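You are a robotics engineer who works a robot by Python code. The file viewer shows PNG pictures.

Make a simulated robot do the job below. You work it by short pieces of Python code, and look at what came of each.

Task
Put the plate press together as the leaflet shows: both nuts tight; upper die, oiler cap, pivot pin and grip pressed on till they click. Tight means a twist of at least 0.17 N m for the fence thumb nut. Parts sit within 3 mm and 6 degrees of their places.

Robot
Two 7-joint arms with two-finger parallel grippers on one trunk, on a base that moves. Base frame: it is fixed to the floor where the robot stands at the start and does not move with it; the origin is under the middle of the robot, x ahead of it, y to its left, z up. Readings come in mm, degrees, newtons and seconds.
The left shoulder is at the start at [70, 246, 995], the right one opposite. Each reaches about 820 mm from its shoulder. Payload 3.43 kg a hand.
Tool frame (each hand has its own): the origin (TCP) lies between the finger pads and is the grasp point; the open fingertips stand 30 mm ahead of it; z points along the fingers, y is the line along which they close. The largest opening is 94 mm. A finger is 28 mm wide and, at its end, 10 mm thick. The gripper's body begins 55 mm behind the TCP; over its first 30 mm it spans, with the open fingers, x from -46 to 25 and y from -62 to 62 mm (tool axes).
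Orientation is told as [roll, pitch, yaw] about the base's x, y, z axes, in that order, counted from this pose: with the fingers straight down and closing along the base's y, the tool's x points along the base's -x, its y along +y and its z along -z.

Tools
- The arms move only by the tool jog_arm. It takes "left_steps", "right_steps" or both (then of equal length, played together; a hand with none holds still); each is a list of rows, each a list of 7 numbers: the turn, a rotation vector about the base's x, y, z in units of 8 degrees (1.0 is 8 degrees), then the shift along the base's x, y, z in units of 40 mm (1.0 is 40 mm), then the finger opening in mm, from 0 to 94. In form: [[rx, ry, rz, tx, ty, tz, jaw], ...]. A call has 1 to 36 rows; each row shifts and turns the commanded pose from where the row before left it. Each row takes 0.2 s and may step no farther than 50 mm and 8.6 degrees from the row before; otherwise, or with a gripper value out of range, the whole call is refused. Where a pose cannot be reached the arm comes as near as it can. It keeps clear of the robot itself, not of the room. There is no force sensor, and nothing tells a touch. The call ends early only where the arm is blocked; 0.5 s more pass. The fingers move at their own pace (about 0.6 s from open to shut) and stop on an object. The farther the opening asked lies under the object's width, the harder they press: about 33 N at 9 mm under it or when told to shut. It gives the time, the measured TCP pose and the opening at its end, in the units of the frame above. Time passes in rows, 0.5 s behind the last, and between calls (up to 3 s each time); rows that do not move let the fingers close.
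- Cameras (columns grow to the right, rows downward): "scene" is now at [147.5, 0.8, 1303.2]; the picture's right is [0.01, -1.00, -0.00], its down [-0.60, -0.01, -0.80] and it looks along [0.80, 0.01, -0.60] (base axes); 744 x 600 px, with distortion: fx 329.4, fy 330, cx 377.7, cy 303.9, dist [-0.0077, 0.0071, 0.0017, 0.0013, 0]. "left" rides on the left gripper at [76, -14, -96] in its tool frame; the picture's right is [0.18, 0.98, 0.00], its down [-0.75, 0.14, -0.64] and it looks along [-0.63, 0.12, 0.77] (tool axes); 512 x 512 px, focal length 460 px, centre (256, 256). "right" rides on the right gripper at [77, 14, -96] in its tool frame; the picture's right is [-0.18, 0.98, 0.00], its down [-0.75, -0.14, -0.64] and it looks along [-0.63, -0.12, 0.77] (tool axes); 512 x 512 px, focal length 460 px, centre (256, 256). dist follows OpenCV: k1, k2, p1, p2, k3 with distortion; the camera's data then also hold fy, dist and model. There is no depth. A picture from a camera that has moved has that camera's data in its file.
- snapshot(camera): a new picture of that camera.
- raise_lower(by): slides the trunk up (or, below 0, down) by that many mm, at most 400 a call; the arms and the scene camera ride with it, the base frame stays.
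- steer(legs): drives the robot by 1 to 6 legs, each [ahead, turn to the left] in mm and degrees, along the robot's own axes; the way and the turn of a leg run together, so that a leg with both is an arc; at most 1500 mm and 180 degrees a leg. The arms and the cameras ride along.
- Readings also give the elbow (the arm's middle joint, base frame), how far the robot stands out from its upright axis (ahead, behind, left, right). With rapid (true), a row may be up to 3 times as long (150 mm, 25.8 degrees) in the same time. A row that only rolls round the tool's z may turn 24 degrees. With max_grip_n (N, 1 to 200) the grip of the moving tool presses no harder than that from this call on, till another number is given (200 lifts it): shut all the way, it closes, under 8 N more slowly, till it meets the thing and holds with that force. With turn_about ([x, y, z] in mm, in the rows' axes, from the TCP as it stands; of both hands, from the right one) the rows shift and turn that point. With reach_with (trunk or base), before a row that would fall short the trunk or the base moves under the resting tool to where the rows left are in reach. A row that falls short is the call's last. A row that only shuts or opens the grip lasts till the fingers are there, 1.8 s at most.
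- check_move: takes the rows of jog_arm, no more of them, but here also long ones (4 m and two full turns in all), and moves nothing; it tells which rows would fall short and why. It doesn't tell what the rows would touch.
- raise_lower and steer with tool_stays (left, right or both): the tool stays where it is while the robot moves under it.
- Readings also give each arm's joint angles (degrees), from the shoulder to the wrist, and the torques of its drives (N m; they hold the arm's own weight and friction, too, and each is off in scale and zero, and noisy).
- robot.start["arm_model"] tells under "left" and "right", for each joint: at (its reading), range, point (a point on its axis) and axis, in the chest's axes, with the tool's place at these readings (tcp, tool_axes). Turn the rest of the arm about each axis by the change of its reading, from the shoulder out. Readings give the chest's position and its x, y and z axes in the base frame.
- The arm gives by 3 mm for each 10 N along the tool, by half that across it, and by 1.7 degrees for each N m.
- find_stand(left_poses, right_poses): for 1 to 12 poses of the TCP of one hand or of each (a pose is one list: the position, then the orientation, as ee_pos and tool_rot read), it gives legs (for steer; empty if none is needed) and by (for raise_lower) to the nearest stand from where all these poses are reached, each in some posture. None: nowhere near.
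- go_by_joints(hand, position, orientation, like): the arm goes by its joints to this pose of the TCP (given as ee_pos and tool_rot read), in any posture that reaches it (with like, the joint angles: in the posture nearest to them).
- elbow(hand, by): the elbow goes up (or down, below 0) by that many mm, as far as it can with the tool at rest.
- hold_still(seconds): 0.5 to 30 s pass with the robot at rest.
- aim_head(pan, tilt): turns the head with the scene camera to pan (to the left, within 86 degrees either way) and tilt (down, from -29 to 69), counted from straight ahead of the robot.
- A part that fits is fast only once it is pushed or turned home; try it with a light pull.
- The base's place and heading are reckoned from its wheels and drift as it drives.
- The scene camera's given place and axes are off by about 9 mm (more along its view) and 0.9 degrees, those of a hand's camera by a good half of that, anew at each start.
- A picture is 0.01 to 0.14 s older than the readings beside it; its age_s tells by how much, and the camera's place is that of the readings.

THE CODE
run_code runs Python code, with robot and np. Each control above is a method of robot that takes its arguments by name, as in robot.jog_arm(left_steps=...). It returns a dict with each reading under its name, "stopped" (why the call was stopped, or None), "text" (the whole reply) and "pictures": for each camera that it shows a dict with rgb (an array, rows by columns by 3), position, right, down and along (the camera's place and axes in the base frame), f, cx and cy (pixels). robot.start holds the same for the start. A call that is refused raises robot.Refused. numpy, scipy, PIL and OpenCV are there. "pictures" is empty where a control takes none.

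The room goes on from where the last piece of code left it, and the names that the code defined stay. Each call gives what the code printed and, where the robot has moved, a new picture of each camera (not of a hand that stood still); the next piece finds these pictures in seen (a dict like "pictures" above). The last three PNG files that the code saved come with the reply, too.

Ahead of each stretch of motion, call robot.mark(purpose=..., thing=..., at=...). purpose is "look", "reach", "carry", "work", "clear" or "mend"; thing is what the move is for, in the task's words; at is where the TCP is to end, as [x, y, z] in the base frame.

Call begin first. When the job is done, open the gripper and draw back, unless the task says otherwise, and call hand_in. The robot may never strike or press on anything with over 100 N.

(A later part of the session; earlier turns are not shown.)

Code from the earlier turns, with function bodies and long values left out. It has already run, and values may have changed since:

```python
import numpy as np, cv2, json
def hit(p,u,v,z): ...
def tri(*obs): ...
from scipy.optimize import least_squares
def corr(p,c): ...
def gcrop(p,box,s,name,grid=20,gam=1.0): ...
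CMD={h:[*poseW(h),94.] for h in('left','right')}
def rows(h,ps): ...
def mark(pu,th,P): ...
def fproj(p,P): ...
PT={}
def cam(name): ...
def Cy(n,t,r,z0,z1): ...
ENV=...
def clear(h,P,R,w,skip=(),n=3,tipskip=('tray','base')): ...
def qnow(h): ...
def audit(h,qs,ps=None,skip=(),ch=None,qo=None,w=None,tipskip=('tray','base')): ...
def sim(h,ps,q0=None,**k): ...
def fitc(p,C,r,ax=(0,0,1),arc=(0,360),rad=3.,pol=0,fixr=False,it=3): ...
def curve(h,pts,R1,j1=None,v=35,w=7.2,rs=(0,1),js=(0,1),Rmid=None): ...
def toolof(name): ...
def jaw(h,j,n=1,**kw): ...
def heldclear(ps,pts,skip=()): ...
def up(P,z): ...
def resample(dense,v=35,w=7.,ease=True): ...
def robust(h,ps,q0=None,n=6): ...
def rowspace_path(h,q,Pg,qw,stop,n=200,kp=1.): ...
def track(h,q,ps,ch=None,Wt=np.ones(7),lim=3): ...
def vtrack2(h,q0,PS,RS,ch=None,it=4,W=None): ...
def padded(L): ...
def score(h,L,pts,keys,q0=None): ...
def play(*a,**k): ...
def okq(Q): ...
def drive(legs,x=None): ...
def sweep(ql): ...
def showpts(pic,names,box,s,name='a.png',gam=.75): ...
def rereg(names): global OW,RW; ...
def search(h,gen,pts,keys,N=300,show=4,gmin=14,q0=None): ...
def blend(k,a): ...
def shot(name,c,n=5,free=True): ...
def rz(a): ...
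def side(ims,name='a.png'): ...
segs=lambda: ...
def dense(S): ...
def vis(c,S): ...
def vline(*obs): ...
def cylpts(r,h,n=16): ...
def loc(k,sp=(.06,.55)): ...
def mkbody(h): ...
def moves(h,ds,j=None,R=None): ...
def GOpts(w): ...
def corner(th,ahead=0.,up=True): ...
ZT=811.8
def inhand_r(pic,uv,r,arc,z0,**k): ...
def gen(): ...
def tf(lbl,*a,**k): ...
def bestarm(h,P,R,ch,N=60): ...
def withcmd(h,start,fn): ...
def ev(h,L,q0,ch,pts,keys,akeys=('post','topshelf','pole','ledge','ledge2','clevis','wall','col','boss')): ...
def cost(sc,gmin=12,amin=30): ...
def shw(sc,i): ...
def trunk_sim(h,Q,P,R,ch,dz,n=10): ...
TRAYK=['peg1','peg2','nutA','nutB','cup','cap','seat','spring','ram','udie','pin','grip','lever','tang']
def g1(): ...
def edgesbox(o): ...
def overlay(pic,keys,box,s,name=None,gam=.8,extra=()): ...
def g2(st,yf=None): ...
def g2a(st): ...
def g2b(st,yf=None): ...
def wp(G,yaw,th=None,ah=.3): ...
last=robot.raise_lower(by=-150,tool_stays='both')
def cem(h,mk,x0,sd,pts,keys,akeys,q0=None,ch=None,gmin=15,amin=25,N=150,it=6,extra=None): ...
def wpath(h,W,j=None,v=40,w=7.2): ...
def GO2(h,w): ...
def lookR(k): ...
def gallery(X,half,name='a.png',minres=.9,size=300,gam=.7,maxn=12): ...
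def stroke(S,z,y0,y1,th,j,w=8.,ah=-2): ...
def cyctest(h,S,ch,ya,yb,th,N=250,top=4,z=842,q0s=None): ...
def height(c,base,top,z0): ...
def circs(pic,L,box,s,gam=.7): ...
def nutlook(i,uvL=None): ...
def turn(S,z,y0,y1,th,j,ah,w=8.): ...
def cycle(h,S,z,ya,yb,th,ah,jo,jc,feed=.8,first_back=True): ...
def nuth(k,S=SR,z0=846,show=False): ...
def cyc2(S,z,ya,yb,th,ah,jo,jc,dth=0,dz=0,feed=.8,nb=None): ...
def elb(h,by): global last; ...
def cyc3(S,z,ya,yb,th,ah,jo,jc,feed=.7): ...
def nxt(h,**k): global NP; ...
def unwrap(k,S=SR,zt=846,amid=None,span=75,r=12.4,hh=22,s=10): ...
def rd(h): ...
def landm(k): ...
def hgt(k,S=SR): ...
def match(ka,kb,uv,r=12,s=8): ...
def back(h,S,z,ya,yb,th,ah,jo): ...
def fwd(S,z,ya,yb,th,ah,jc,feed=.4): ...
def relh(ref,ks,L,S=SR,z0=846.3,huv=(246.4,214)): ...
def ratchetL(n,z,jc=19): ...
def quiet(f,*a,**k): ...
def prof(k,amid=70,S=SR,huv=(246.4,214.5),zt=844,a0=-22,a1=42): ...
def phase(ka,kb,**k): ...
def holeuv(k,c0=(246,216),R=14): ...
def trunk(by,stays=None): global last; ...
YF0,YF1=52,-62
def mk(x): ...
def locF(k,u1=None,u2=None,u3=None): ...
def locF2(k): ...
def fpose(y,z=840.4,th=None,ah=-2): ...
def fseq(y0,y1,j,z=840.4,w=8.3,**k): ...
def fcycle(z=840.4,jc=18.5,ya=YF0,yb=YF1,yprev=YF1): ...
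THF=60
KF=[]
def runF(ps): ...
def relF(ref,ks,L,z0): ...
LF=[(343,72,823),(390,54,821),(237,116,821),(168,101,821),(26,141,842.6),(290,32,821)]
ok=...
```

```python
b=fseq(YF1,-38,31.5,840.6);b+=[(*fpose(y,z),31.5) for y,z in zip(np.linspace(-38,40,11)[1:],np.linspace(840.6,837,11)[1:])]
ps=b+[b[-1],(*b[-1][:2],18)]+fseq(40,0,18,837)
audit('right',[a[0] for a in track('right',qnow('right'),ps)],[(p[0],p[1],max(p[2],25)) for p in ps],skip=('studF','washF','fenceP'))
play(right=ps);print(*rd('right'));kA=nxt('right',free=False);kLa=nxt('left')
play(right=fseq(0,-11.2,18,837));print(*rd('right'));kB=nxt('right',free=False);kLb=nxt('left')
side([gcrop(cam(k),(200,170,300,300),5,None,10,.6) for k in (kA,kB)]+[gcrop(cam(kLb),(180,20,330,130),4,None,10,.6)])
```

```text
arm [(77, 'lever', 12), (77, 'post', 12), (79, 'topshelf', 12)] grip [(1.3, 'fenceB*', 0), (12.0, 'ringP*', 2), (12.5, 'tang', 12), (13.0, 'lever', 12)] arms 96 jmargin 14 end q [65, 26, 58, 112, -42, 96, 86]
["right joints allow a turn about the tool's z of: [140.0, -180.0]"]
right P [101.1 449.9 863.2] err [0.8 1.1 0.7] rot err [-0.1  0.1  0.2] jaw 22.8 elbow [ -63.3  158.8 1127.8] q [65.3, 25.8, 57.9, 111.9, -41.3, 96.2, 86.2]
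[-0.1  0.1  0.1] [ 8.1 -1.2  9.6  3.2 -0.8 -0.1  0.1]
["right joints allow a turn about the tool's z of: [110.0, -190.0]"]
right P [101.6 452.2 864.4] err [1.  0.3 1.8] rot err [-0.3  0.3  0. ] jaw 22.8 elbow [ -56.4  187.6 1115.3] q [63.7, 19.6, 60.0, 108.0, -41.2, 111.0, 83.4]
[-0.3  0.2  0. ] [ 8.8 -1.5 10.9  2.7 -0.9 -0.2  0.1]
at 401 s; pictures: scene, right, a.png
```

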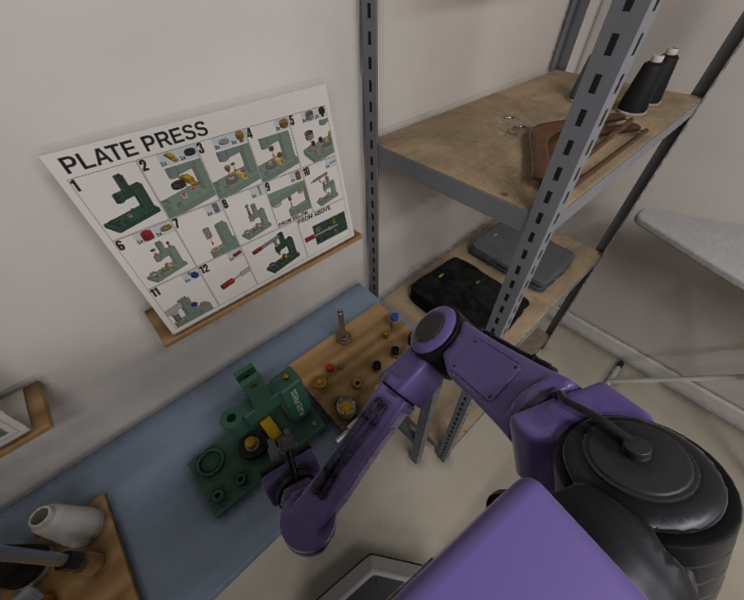

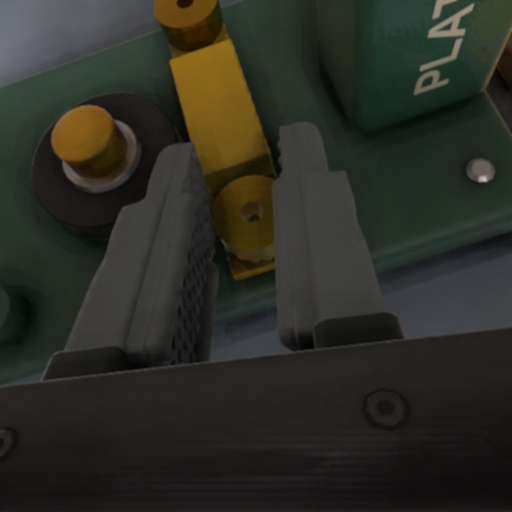

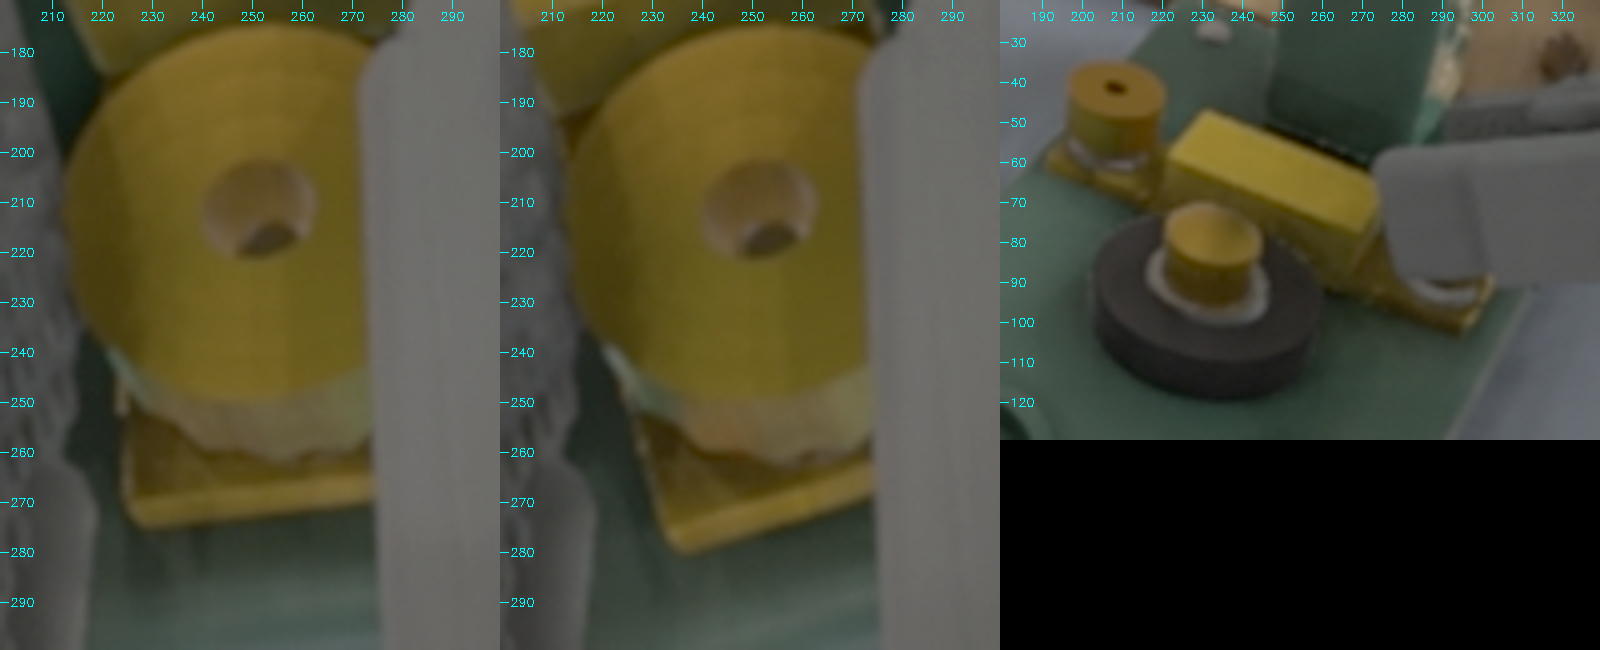

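```python
play(right=fseq(-11.2,-40,18,837));print(*rd('right'));KD=[nxt('right',free=False)]
def deep(jc=18,ya=40,yb=-40,yp=-40):
    b=[(*CMD['right'][:2],31.5)]+fseq(yp,ya,31.5,837);return b+[b[-1],(*b[-1][:2],jc)]+fseq(ya,yb,jc,837)
for i in range(4):
    if rd('right')[0][2]>.4 or last['stopped']:break
    quiet(runF,deep());KD.append(KF[-1])
side([gcrop(cam(k),(200,170,300,300),3,None,10,.6) for k in KD])
```

```text
["right joints allow a turn about the tool's z of: [120.0, -300.0]"]
right P [104.6 460.8 864.6] err [0.4 1.8 1.6] rot err [0.2 0.2 0.1] jaw 22.8 elbow [ -37.5  264.6 1110.2] q [62.6, 4.1, 64.0, 91.6, -37.7, 140.0, 80.2]
[0.2 0.2 0.1] [ 9.7 -2.1 11.6  2.1 -1.1 -0.6  0.1]
  stroke 12 [-0.1  0.1  0.1] [-1.1  1.9  1.5] 21.7 [ 62.   4.  64.  92. -39. 141.  79.]
  stroke 13 [-0.1  0.3  0.2] [-0.8  1.6  1.3] 22.4 [ 61.   5.  66.  92. -41. 141.  77.]
  stroke 14 [-0.1  0.2  0.2] [0.5 1.9 2.4] 22.4 [ 60.   5.  66.  92. -42. 141.  77.]
  stroke 15 [ 0.   0.2 -0.1] [0.9 0.9 3.8] 22.4 [ 59.   6.  68.  92. -44. 142.  75.]
at 427 s; pictures: scene, right, a.png
```

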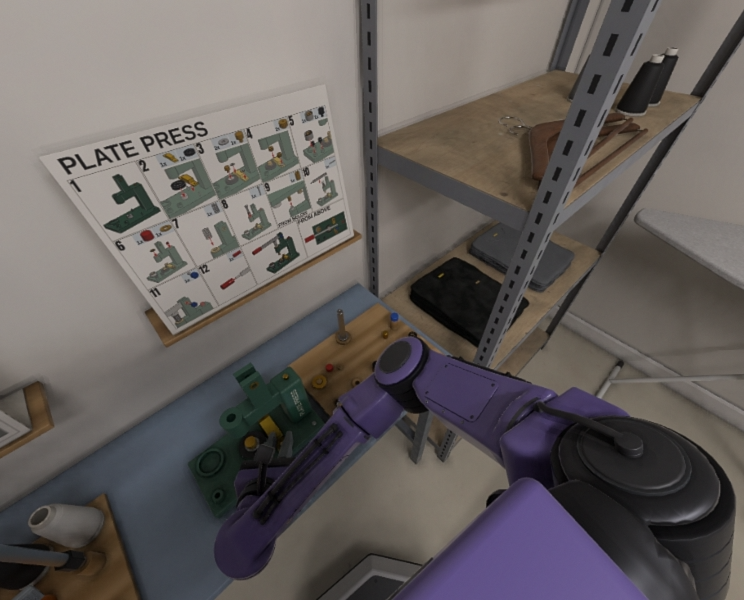

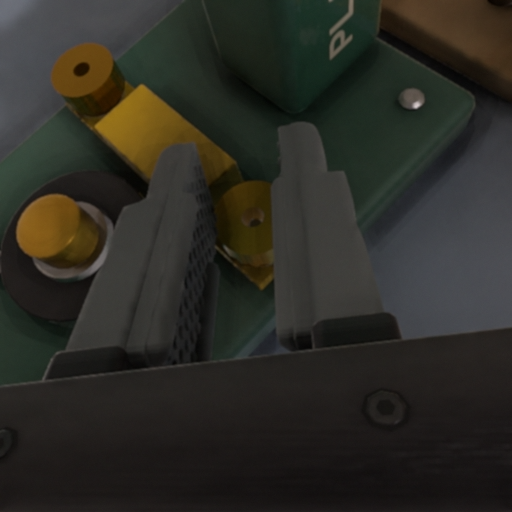

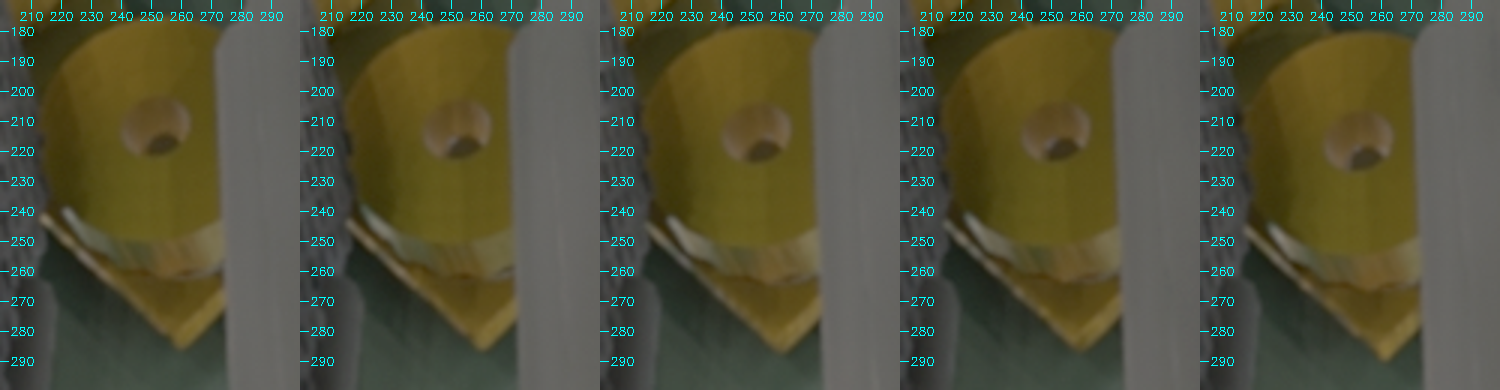

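```python
b=[(*CMD['right'][:2],31.5)]+fseq(-40,20,31.5,836.5);play(right=b+[b[-1],(*b[-1][:2],0)]);print(*rd('right'));kk=[nxt('right',free=False)];y0=20
for y1 in(14,8,2):
    play(right=fseq(y0,y1,0,836.5,w=3));y0=y1;print(y1,*rd('right'));kk.append(nxt('right',free=False))
    if rd('right')[0][2]>1.0:break
side([gcrop(cam(k),(200,170,300,300),3.7,None,10,.6) for k in kk])
```

```text
["right joints allow a turn about the tool's z of: [160.0, -210.0]"]
right P [102.4 444.6 863.3] err [1.2 1.2 1.5] rot err [-0.2 -0.1 -0.2] jaw 22.8 elbow [ -98.6  109.4 1143.1] q [65.3, 37.9, 58.9, 114.9, -42.0, 66.4, 88.5]
[-0.2 -0.1 -0.2] [ 7.5 -0.7  8.9  3.8 -0.8 -0.8  0.1]
["right joints allow a turn about the tool's z of: [160.0, -200.0]"]
right P [101.1 446.6 863.9] err [0.3 1.7 2. ] rot err [-0.3  0.   0.4] jaw 22.8 elbow [ -91.8  119.3 1133.1] q [63.9, 35.6, 59.9, 114.6, -42.0, 74.0, 86.6]
14 [-0.3  0.   0.4] [ 6.9 -1.3  9.1  3.6 -0.4 -0.3  0.1]
["right joints allow a turn about the tool's z of: [150.0, -200.0]"]
right P [100.6 448.2 864.8] err [0.2 1.6 2.9] rot err [-0.2  0.3 -0. ] jaw 22.4 elbow [ -87.1  131.5 1124.1] q [62.4, 32.5, 61.3, 113.8, -42.2, 83.5, 84.5]
8 [-0.2  0.3 -0. ] [ 6.9 -1.5  8.7  3.6 -0.5 -0.5  0. ]
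["right joints allow a turn about the tool's z of: [140.0, -200.0]"]
right P [101.9 448.1 863.7] err [ 1.6 -0.1  1.7] rot err [-0.1 -0.  -0.2] jaw 22.0 elbow [ -81.2  148.5 1113.8] q [60.9, 29.2, 62.4, 112.3, -43.4, 92.4, 83.0]
2 [-0.1 -0.  -0.2] [ 7.3 -1.9  9.2  3.8 -0.6 -0.5  0. ]
at 433 s; pictures: scene, right, a.png
```

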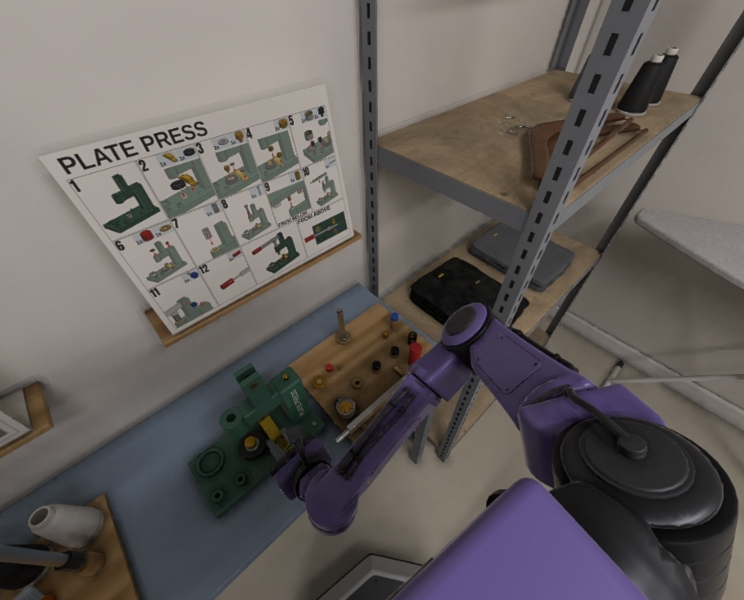

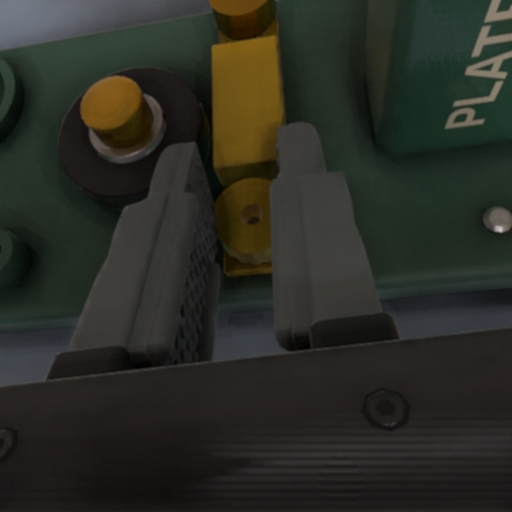

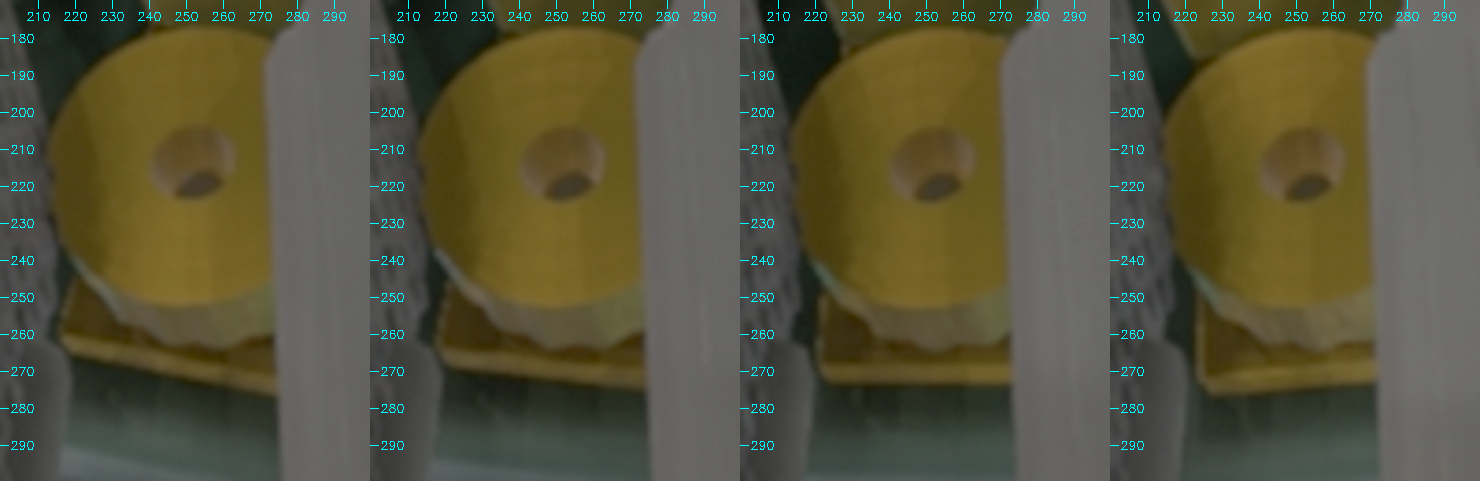

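```python
def dp(y): return fpose(y,832.3,ah=-5)
for y in(6,0,-12):print(y,clear('right',*wp([116.7,449.6,831.5],y,THF,-5),31,('studF','washF'),3,()))
play(right=[(*CMD['right'][:2],31),(*dp(4),31),(*dp(4),31)]);print('free',*rd('right'));kf=nxt('right')
jaw('right',0);print('shut',*rd('right'));kk=[nxt('right',free=False)];y0=4
for y1 in(1,-2,-5,-8,-11):
    play(right=[(*dp(y1),0)]);print(y1,*rd('right'));kk.append(nxt('right',free=False))
    if rd('right')[0][2]>.85:break
side([gcrop(cam(k),(200,170,300,300),2.6,None,10,.6) for k in kk])
```

```text
6 [(6.1, 'fenceP*'), (7.6, 'fenceB*'), (10.0, 'base*')]
0 [(6.4, 'fenceP*'), (9.4, 'fenceB*'), (10.0, 'base*')]
-12 [(5.8, 'fenceP*'), (6.1, 'fenceB*'), (10.0, 'base*')]
["right joints allow a turn about the tool's z of: [150.0, -200.0]"]
right P [104.2 449.5 859.1] err [0.9 1.6 1.3] rot err [-0.3  0.1 -0. ] jaw 30.8 elbow [ -82.6  141.6 1115.1] q [61.1, 29.8, 61.9, 111.7, -42.9, 88.6, 84.1]
free [-0.3  0.1 -0. ] [ 8.6 -0.3  9.2  3.2 -0.7 -0.2  0. ]
["right joints allow a turn about the tool's z of: [150.0, -200.0]"]
right P [104.  449.1 859.6] err [0.6 1.3 1.8] rot err [-0.3  0.1 -0. ] jaw 21.9 elbow [ -82.7  142.9 1117. ] q [61.1, 29.9, 61.9, 111.7, -42.9, 88.6, 84.1]
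shut [-0.3  0.1 -0. ] [ 7.9 -1.   9.5  3.5 -0.8 -0.8 -0. ]
["right joints allow a turn about the tool's z of: [140.0, -200.0]"]
right P [103.6 449.5 859.1] err [0.3 1.  1.3] rot err [-0.3 -0.  -0.1] jaw 22.2 elbow [ -79.9  151.  1111.1] q [60.5, 28.1, 62.5, 110.8, -43.3, 93.2, 83.1]
1 [-0.3 -0.  -0.1] [ 6.8 -2.1  9.2  3.9 -0.7 -0.9  0. ]
["right joints allow a turn about the tool's z of: [140.0, -200.0]"]
right P [103.7 450.  859.2] err [0.4 0.8 1.4] rot err [-0.3  0.2  0.2] jaw 21.4 elbow [ -73.5  156.4 1107.8] q [60.1, 26.8, 63.1, 110.1, -43.3, 96.7, 82.4]
-2 [-0.3  0.2  0.2] [ 7.4 -1.9  9.6  3.5 -0.8 -0.4 -0. ]
["right joints allow a turn about the tool's z of: [140.0, -210.0]"]
right P [104.2 451.1 860.1] err [0.8 1.2 2.2] rot err [-0.2  0.   0.5] jaw 21.3 elbow [ -76.7  162.7 1106.9] q [59.6, 25.3, 63.4, 109.3, -43.8, 100.3, 81.9]
-5 [-0.2  0.   0.5] [ 7.2 -2.2  9.7  3.7 -0.5 -0.3  0.2]
["right joints allow a turn about the tool's z of: [130.0, -210.0]"]
right P [103.5 450.6 859.5] err [0.1 0.1 1.6] rot err [-0.3  0.   0.4] jaw 21.3 elbow [ -70.8  173.5 1104.7] q [59.2, 23.6, 64.0, 108.1, -44.0, 104.4, 81.1]
-8 [-0.3  0.   0.4] [ 7.5 -2.1  9.1  3.5 -0.7 -0.2  0.1]
["right joints allow a turn about the tool's z of: [130.0, -310.0]"]
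right P [103.6 451.3 859.5] err [0.  0.  1.6] rot err [-0.3  0.3  1. ] jaw 21.3 elbow [ -74.   178.1 1094.2] q [58.0, 22.5, 65.3, 107.2, -44.7, 107.6, 79.8]
-11 [-0.3  0.2  1. ] [ 7.8 -2.4 10.4  3.3 -0.8 -0.4  0.1]
at 438 s; pictures: scene, right, a.png
```

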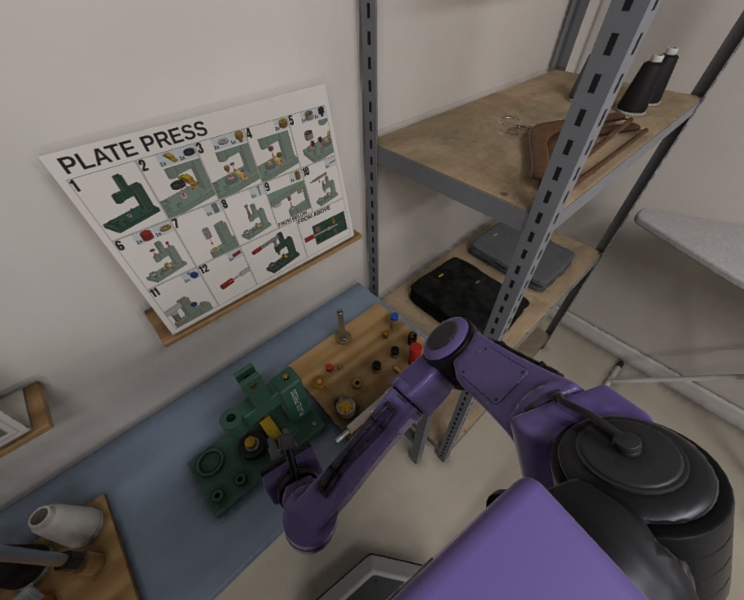

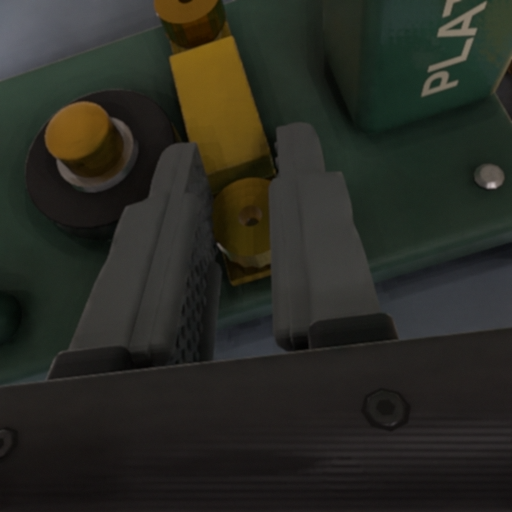

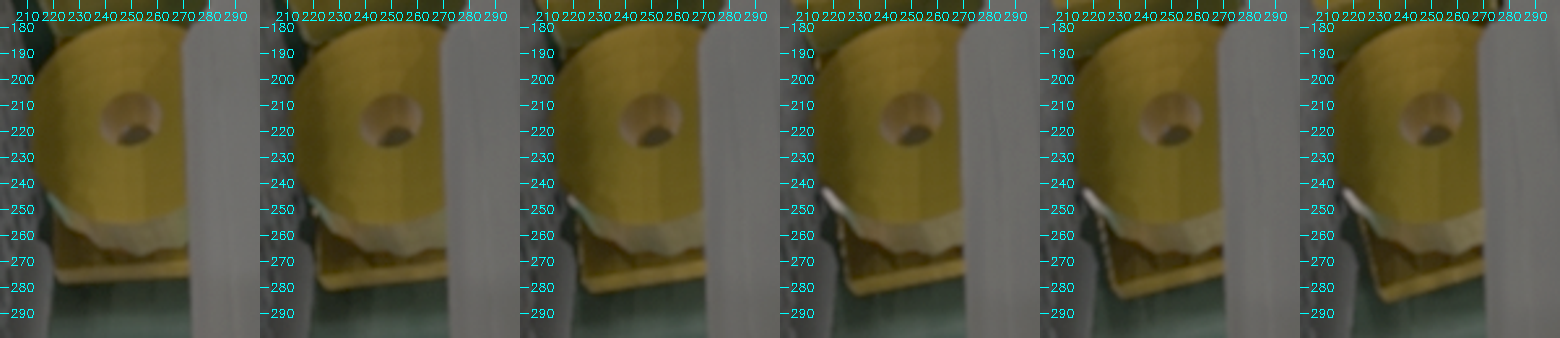

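```python
ENV['nutF']=Cy(116.7,449.6,12.9,827.4,842.7)
gallery(np.array([91.5,300,835]),40,'a.png',maxn=12,minres=1.0);gallery(PT['cupring'],40,'b.png',maxn=8,minres=1.2)
```

```text
at 438 s; pictures: a.png, b.png
```

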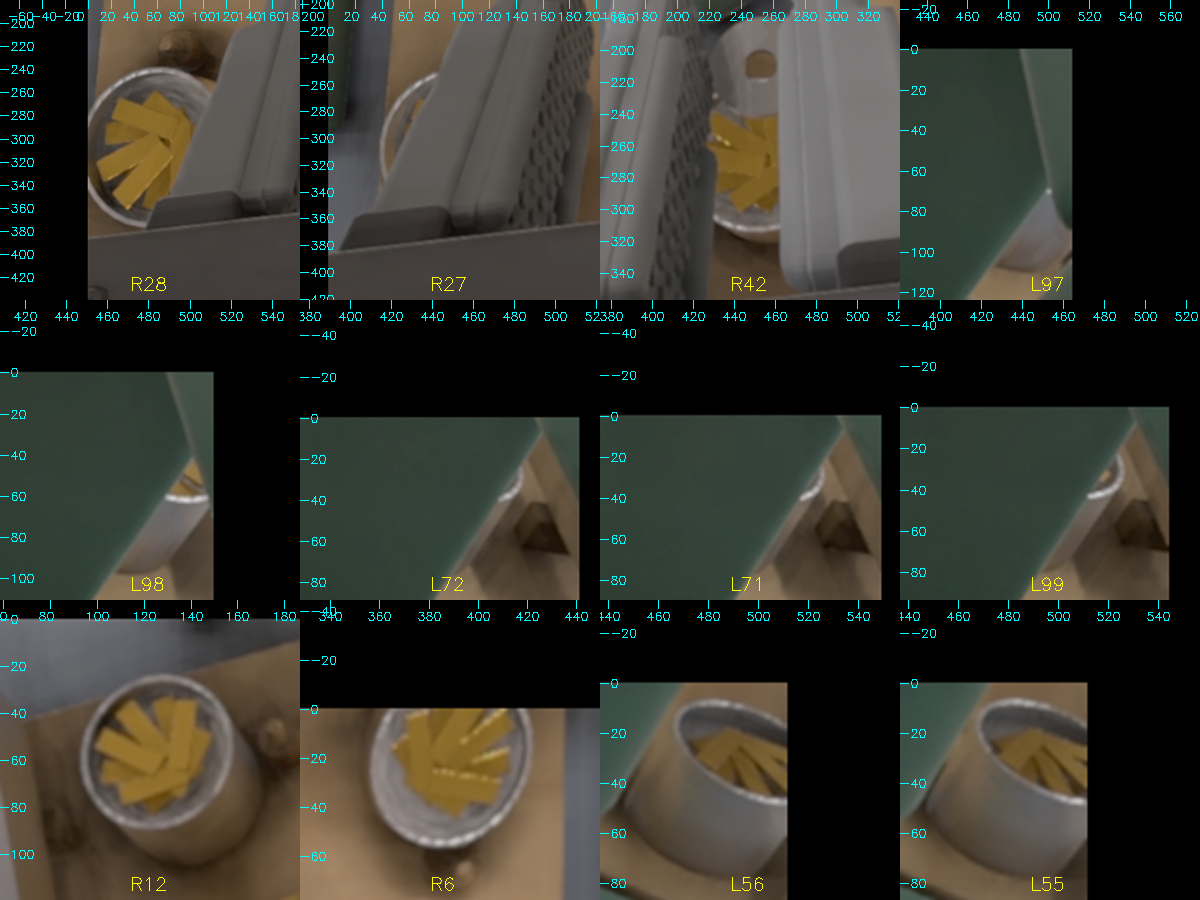

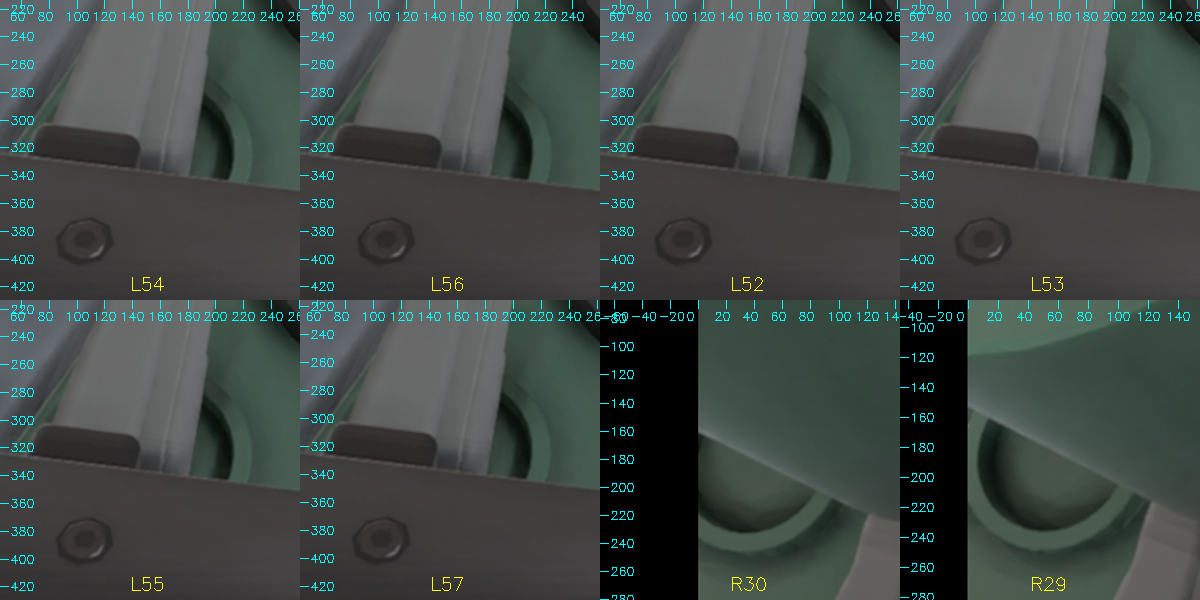

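```python
obs=[]
for k,uv in(('R12',(123.5,56)),('R28',(62,303)),('L104',(403,158))):
    c=cam(k);C,r_=tf(k,c,hit(c,*uv,840),21,rad=3,it=4,arc=(0,360) if k!='R28' else (0,170));obs.append((c,*fproj(c,C)[0]))
X,e=tri(*obs);print(X,e);PT['cup']=X
for k,o in zip(('R12','R28','L104'),obs):tf(k,o[0],hit(o[0],o[1],o[2],X[2]),21,rad=2,arc=(0,360) if k!='R28' else (0,170))
side([circs(k,[(X,21),([X[0],X[1],ZT],21)],b,5) for k,b in(('R12',(80,15,180,115)),('L104',(360,120,440,200)),('L56',(432,0,512,90)))])
```

```text
R12 [ 93.9 296.8 840. ] 20.96 0.0 [125.2  56.2]
R28 [ 93.3 296.2 840. ] 19.62 0.01 [ 56.9 303.9]
L104 [ 91.8 303.7 840. ] 20.02 0.22 [402.5 158.2]
[ 92.4 299.3 835.7] [0.3, 1.1, 1.2]
R12 [ 92.5 299.5 835.7] 21.31 0.02 [125.2  56.2]
R28 [ 96.  304.8 835.7] 14.75 0.0 [ 39.8 295.2]
L104 [ 91.2 299.3 835.7] 20.28 0.19 [402.4 158.2]
at 438 s; pictures: a.png
```

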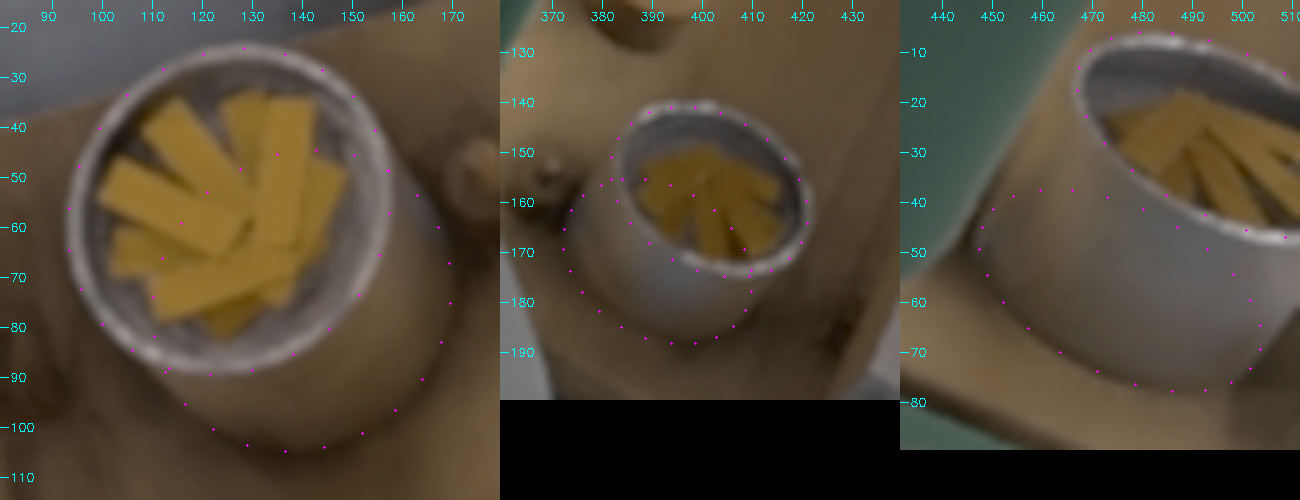

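```python
ENV['cup']=Cy(92.3,299.4,21.4,ZT,835.7)
THC=40
Pc,Rc=wp([92.3,299.4,ZT+11.5],0,THC,-.5);print(clear('right',Pc,Rc,56,('cup',),3))
P0,R0,_=CMD['right'];hv=Pc+[-4,0,26]
ps=[(P0,R0,31)]+withcmd('right',(P0,R0,31),lambda:wpath('right',[(P0+[-10,0,16],R0,33),(*wp([85,395,880],-4,48),48),(*wp([86,320,872],0,41),56),(hv,Rc,56)],v=36))
print(len(ps));sim('right',ps,skip=('studF','washF','nutF','fenceP'));t=robot.check_move(right_steps=rows('right',ps))['text'];print(t)
if 'short' not in t:
    mark('clear','thumb nut',ps[1][0]);play(right=ps[:1]);mark('reach','cup',hv);play(right=ps[1:]);kR=nxt('right');kL=nxt('left');c=cam(kR);P,R=toolof(kR);print(P-hv)
    C,r_=tf('cup',c,PT['cup'],21.2,rad=4,it=4,arc=(0,360));side([circs(kR,[(C,r_)],(130,100,380,350),3),gcrop(cam(kL),(130,0,380,250),3,None,20,.7)])
```

```text
[(16.3, 'ldie*'), (18.1, 'lever*'), (23.1, 'lsup2*')]
8
 arm [(70, 'post', 4), (72, 'topshelf', 4), (113, 'bench', 0)] grip [(6.2, 'fenceB*', 0), (11.3, 'ringP*', 0), (14.6, 'cup*', 7), (17.2, 'col*', 0)] arms 221 jmargin 13 end q [67, 62, 69, 127, -10, 66, 71]
every row is in reach
["right joints allow a turn about the tool's z of: [130.0, -310.0]"]
right P [105.  453.6 859.8] err [1.4 2.4 1.9] rot err [-0.3  0.2 -0.1] jaw 31.1 elbow [ -73.2  180.4 1093.4] q [57.9, 21.9, 65.4, 106.7, -44.9, 108.9, 79.6]
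["right joints allow a turn about the tool's z of: [140.0, -290.0]"]
right P [ 80.4 299.9 883.7] err [-0.4  0.5  3. ] rot err [-0.2 -0.1  0.3] jaw 55.0 elbow [-182.3   36.3 1182. ] q [66.0, 62.0, 69.4, 127.0, -10.2, 66.9, 70.7]
[-0.4  0.1  1.8]
cup [ 93.6 298.9 835.7] 21.14 0.15 [259.8 203.8]
at 441 s; pictures: scene, right, a.png
```

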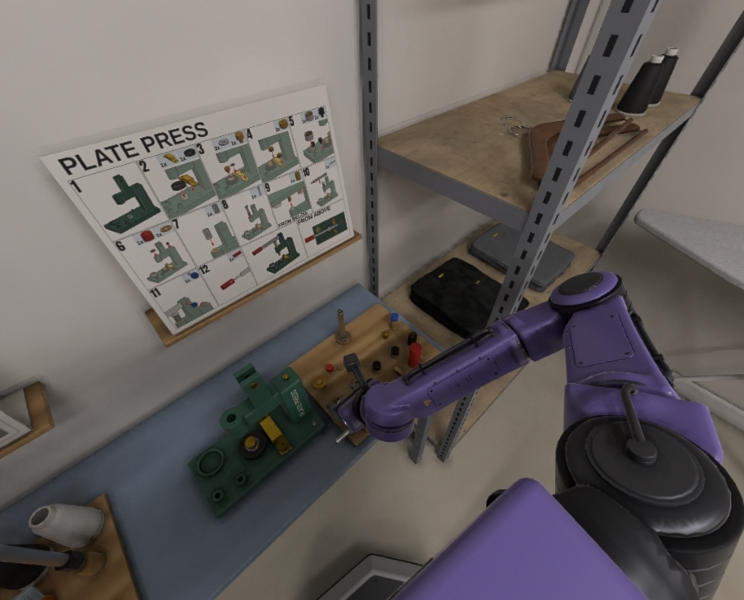

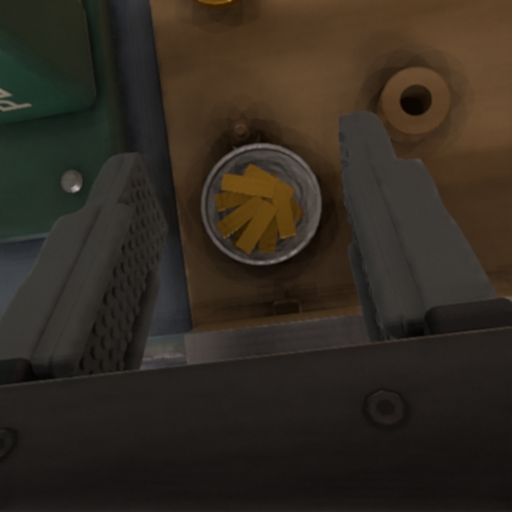

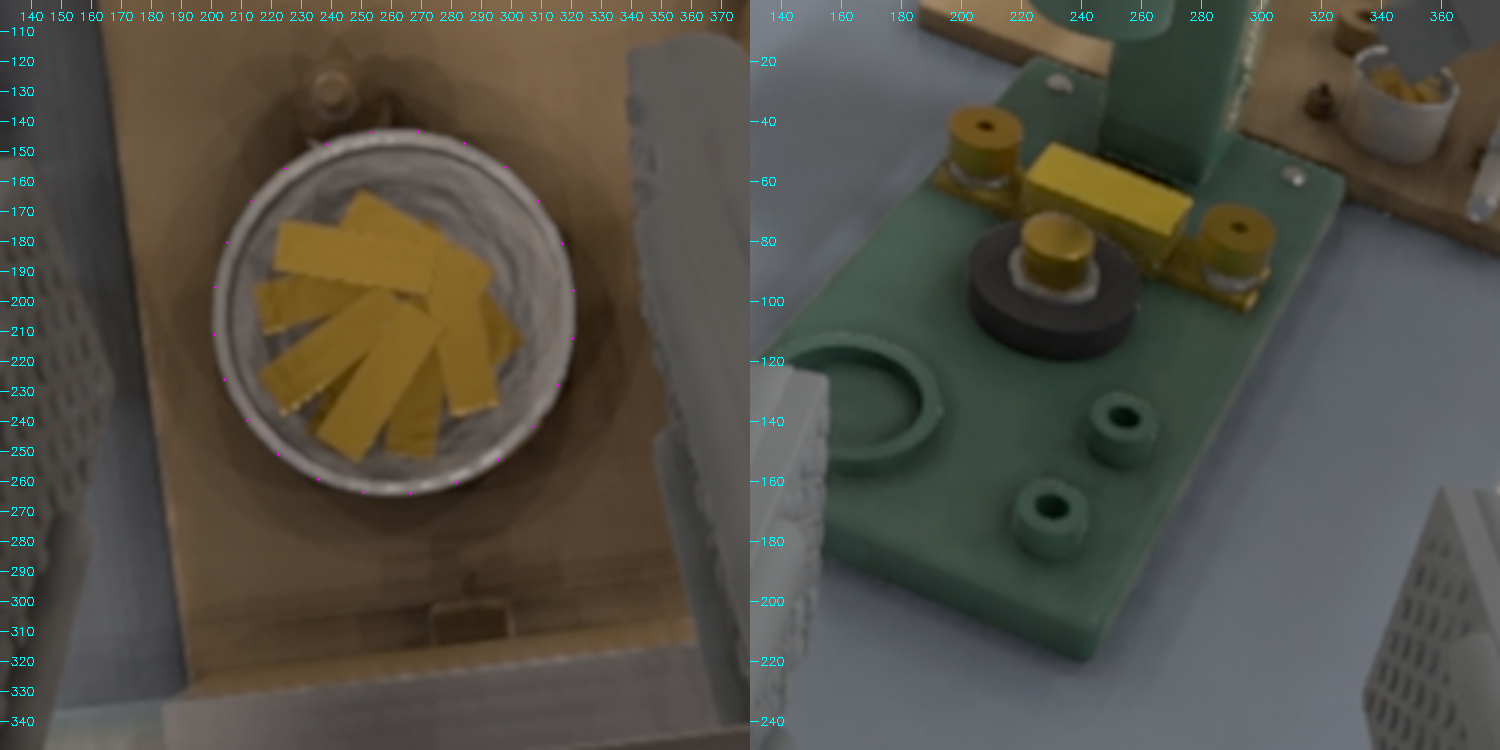

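```python
Pg=Pc+[1.2,-.8,-1.5];ps=curve('right',[Pg+[-.5,0,10],Pg],Rc,52,v=14);ps+=[ps[-1],(Pg,Rc,33)]
mark('reach','cup',Pg);play(right=ps);kR=nxt('right');c=cam(kR);P,R=toolof(kR);print(P)
C,r_=tf('cup',c,np.array([93.3,299,835.7]),21.2,rad=4,it=4,arc=[(-50,50),(130,230),(50,130)]);hc=R.T@(C-P);hcb=hc+R.T@[0,0,ZT-835.7];print(hc)
side([circs(kR,[(C,r_)],(130,100,380,350),3)])
```

```text
["right joints allow a turn about the tool's z of: [140.0, -280.0]"]
right P [ 86.  300.6 854.4] err [-0.   2.   1.2] rot err [-0.   0.1  0.1] jaw 40.5 elbow [-173.1   44.1 1170. ] q [63.5, 59.1, 68.8, 121.8, -11.9, 63.9, 74.0]
[ 85.7 299.  853.9]
cup [ 92.9 299.  835.7] 20.99 0.11 [249.1 213.6]
[-6.1  0.  18.6]
at 443 s; pictures: scene, right, a.png
```

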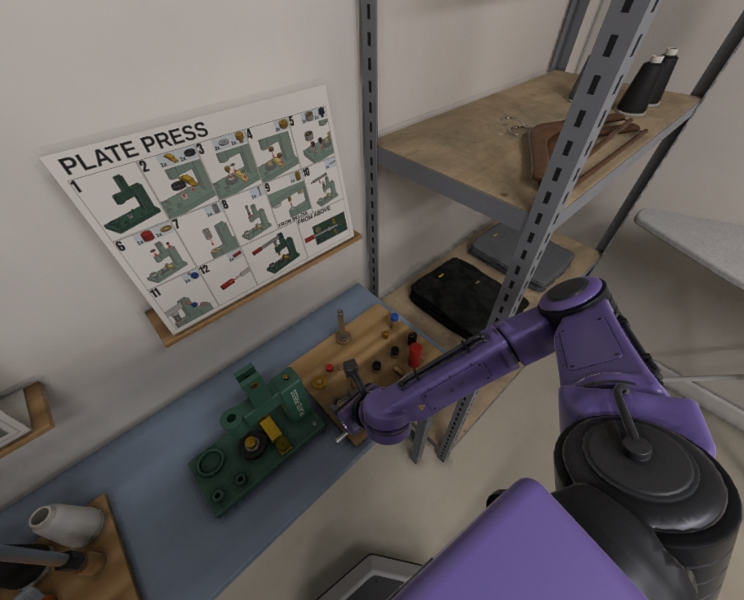

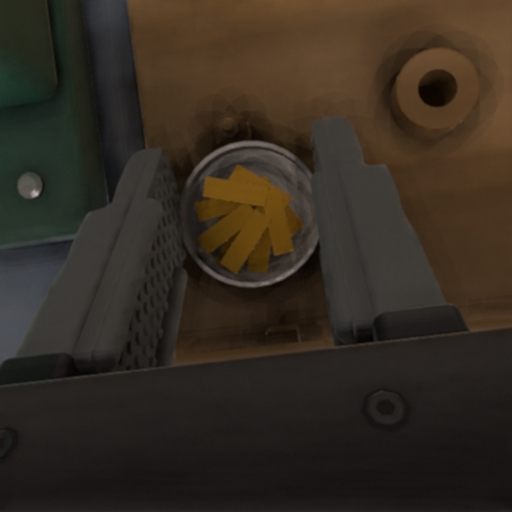

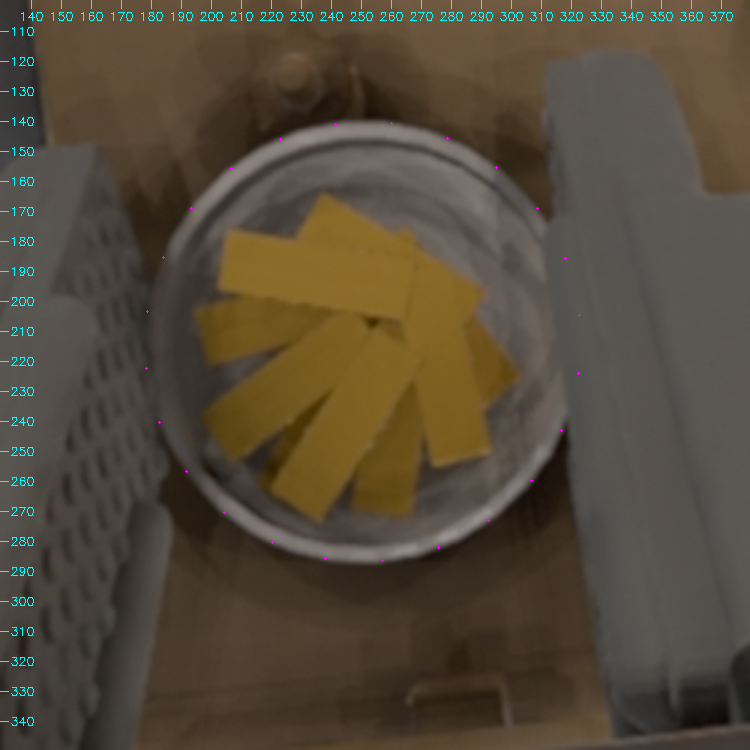

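```python
P0,R0,j0=CMD['right'];ENV.pop('cup');TRAYK.remove('cup')
cuppts=np.array([hcb+R.T@[21.4*np.cos(a),21.4*np.sin(a),z] for a in np.arange(0,6.28,.52) for z in(0,24)])
Ph=np.array([193.5,575.0,831.5])-R0@hcb;W_=lambda x:np.array(x,float)-R0@hcb
ps=curve('right',[P0+[0,0,14],W_([90,345,855]),W_([85,450,862]),W_([110,545,860]),W_([175,577,848]),Ph],R0,v=32)
ps=[(P0+[0,0,5],R0,j0)]+ps
print(len(ps));sim('right',ps,w=43,skip=('cupring',));heldclear(ps[1:],cuppts,('tray',));t=robot.check_move(right_steps=rows('right',ps))['text'];print(t)
```

```text
14
 arm [(56, 'clevis', 13), (65, 'boss', 13), (69, 'arm', 13)] grip [(12.7, 'boss', 13), (21.1, 'lever*', 0), (21.5, 'ldie*', 0), (22.1, 'boss*', 10)] arms 113 jmargin 16 end q [61, 4, 80, 84, -4, 84, 64]
 held [(3.8, 'cupring', 12), (10.4, 'base', 12), (16.2, 'lsup2', 0), (18.7, 'lever', 0)]
every row is in reach
at 443 s; pictures: scene
```

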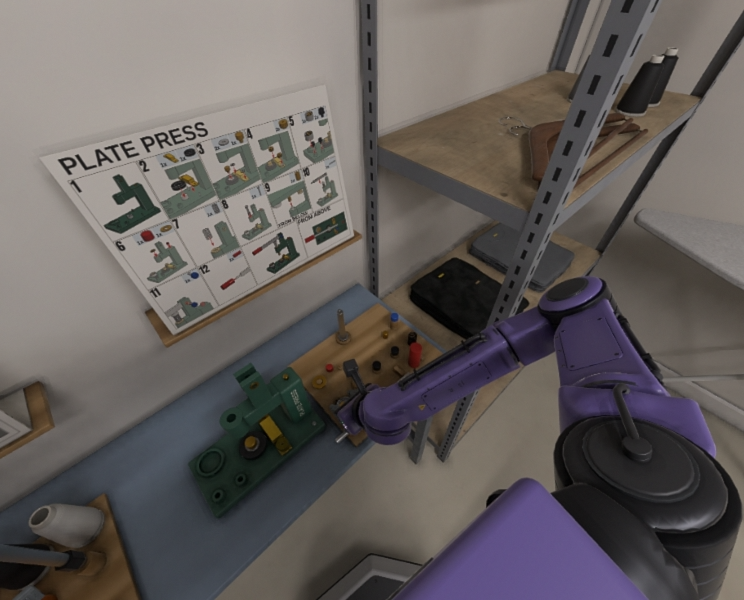

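```python
ps=[(P0+[0,0,5],R0,j0)]+withcmd('right',(P0+[0,0,5],R0,j0),lambda:curve('right',[P0+[0,2,22],W_([89,350,858]),W_([85,450,862]),W_([110,547,860]),W_([172,578,852]),W_([192,575.5,840]),Ph],R0,v=32))
sim('right',ps,w=43,skip=('cupring',));heldclear(ps[1:],cuppts,('tray',))
mark('carry','cup',Ph);play(right=ps);kR=nxt('right');kL=nxt('left');print(kR,kL)
c=cam(kR);P,R=toolof(kR);C,r_=tf('cup',c,P+R@hc,21,rad=3,arc=[(-50,50),(130,230),(50,130)]);print(P+R@hc)
side([showpts(kR,['cupring','sock1','sock2','ldieP','nutRc'],(0,0,512,400),2,None),showpts(kL,['cupring','sock1','sock2'],(100,60,280,200),3.5,None)])
```

```text
arm [(56, 'clevis', 13), (65, 'boss', 13), (69, 'arm', 13)] grip [(12.7, 'boss', 13), (21.1, 'lever*', 0), (21.5, 'ldie*', 0), (22.2, 'lsup2*', 0)] arms 110 jmargin 16 end q [61, 4, 81, 84, -4, 84, 64]
 held [(3.8, 'cupring', 12), (10.4, 'base', 12), (18.6, 'lever', 0), (19.3, 'nutF', 4)]
["right joints allow a turn about the tool's z of: [140.0, -210.0]"]
right P [185.8 577.5 874.2] err [-0.4  2.4  0.6] rot err [-0.   0.1  0.1] jaw 40.5 elbow [ -30.6  271.  1110.5] q [61.5, 3.9, 80.1, 83.6, -3.5, 84.4, 64.4]
R146 L147
cup [193.2 575.6 855.6] 20.97 0.09 [249.2 213.5]
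[193.2 575.6 855.6]
at 446 s; pictures: scene, right, a.png
```

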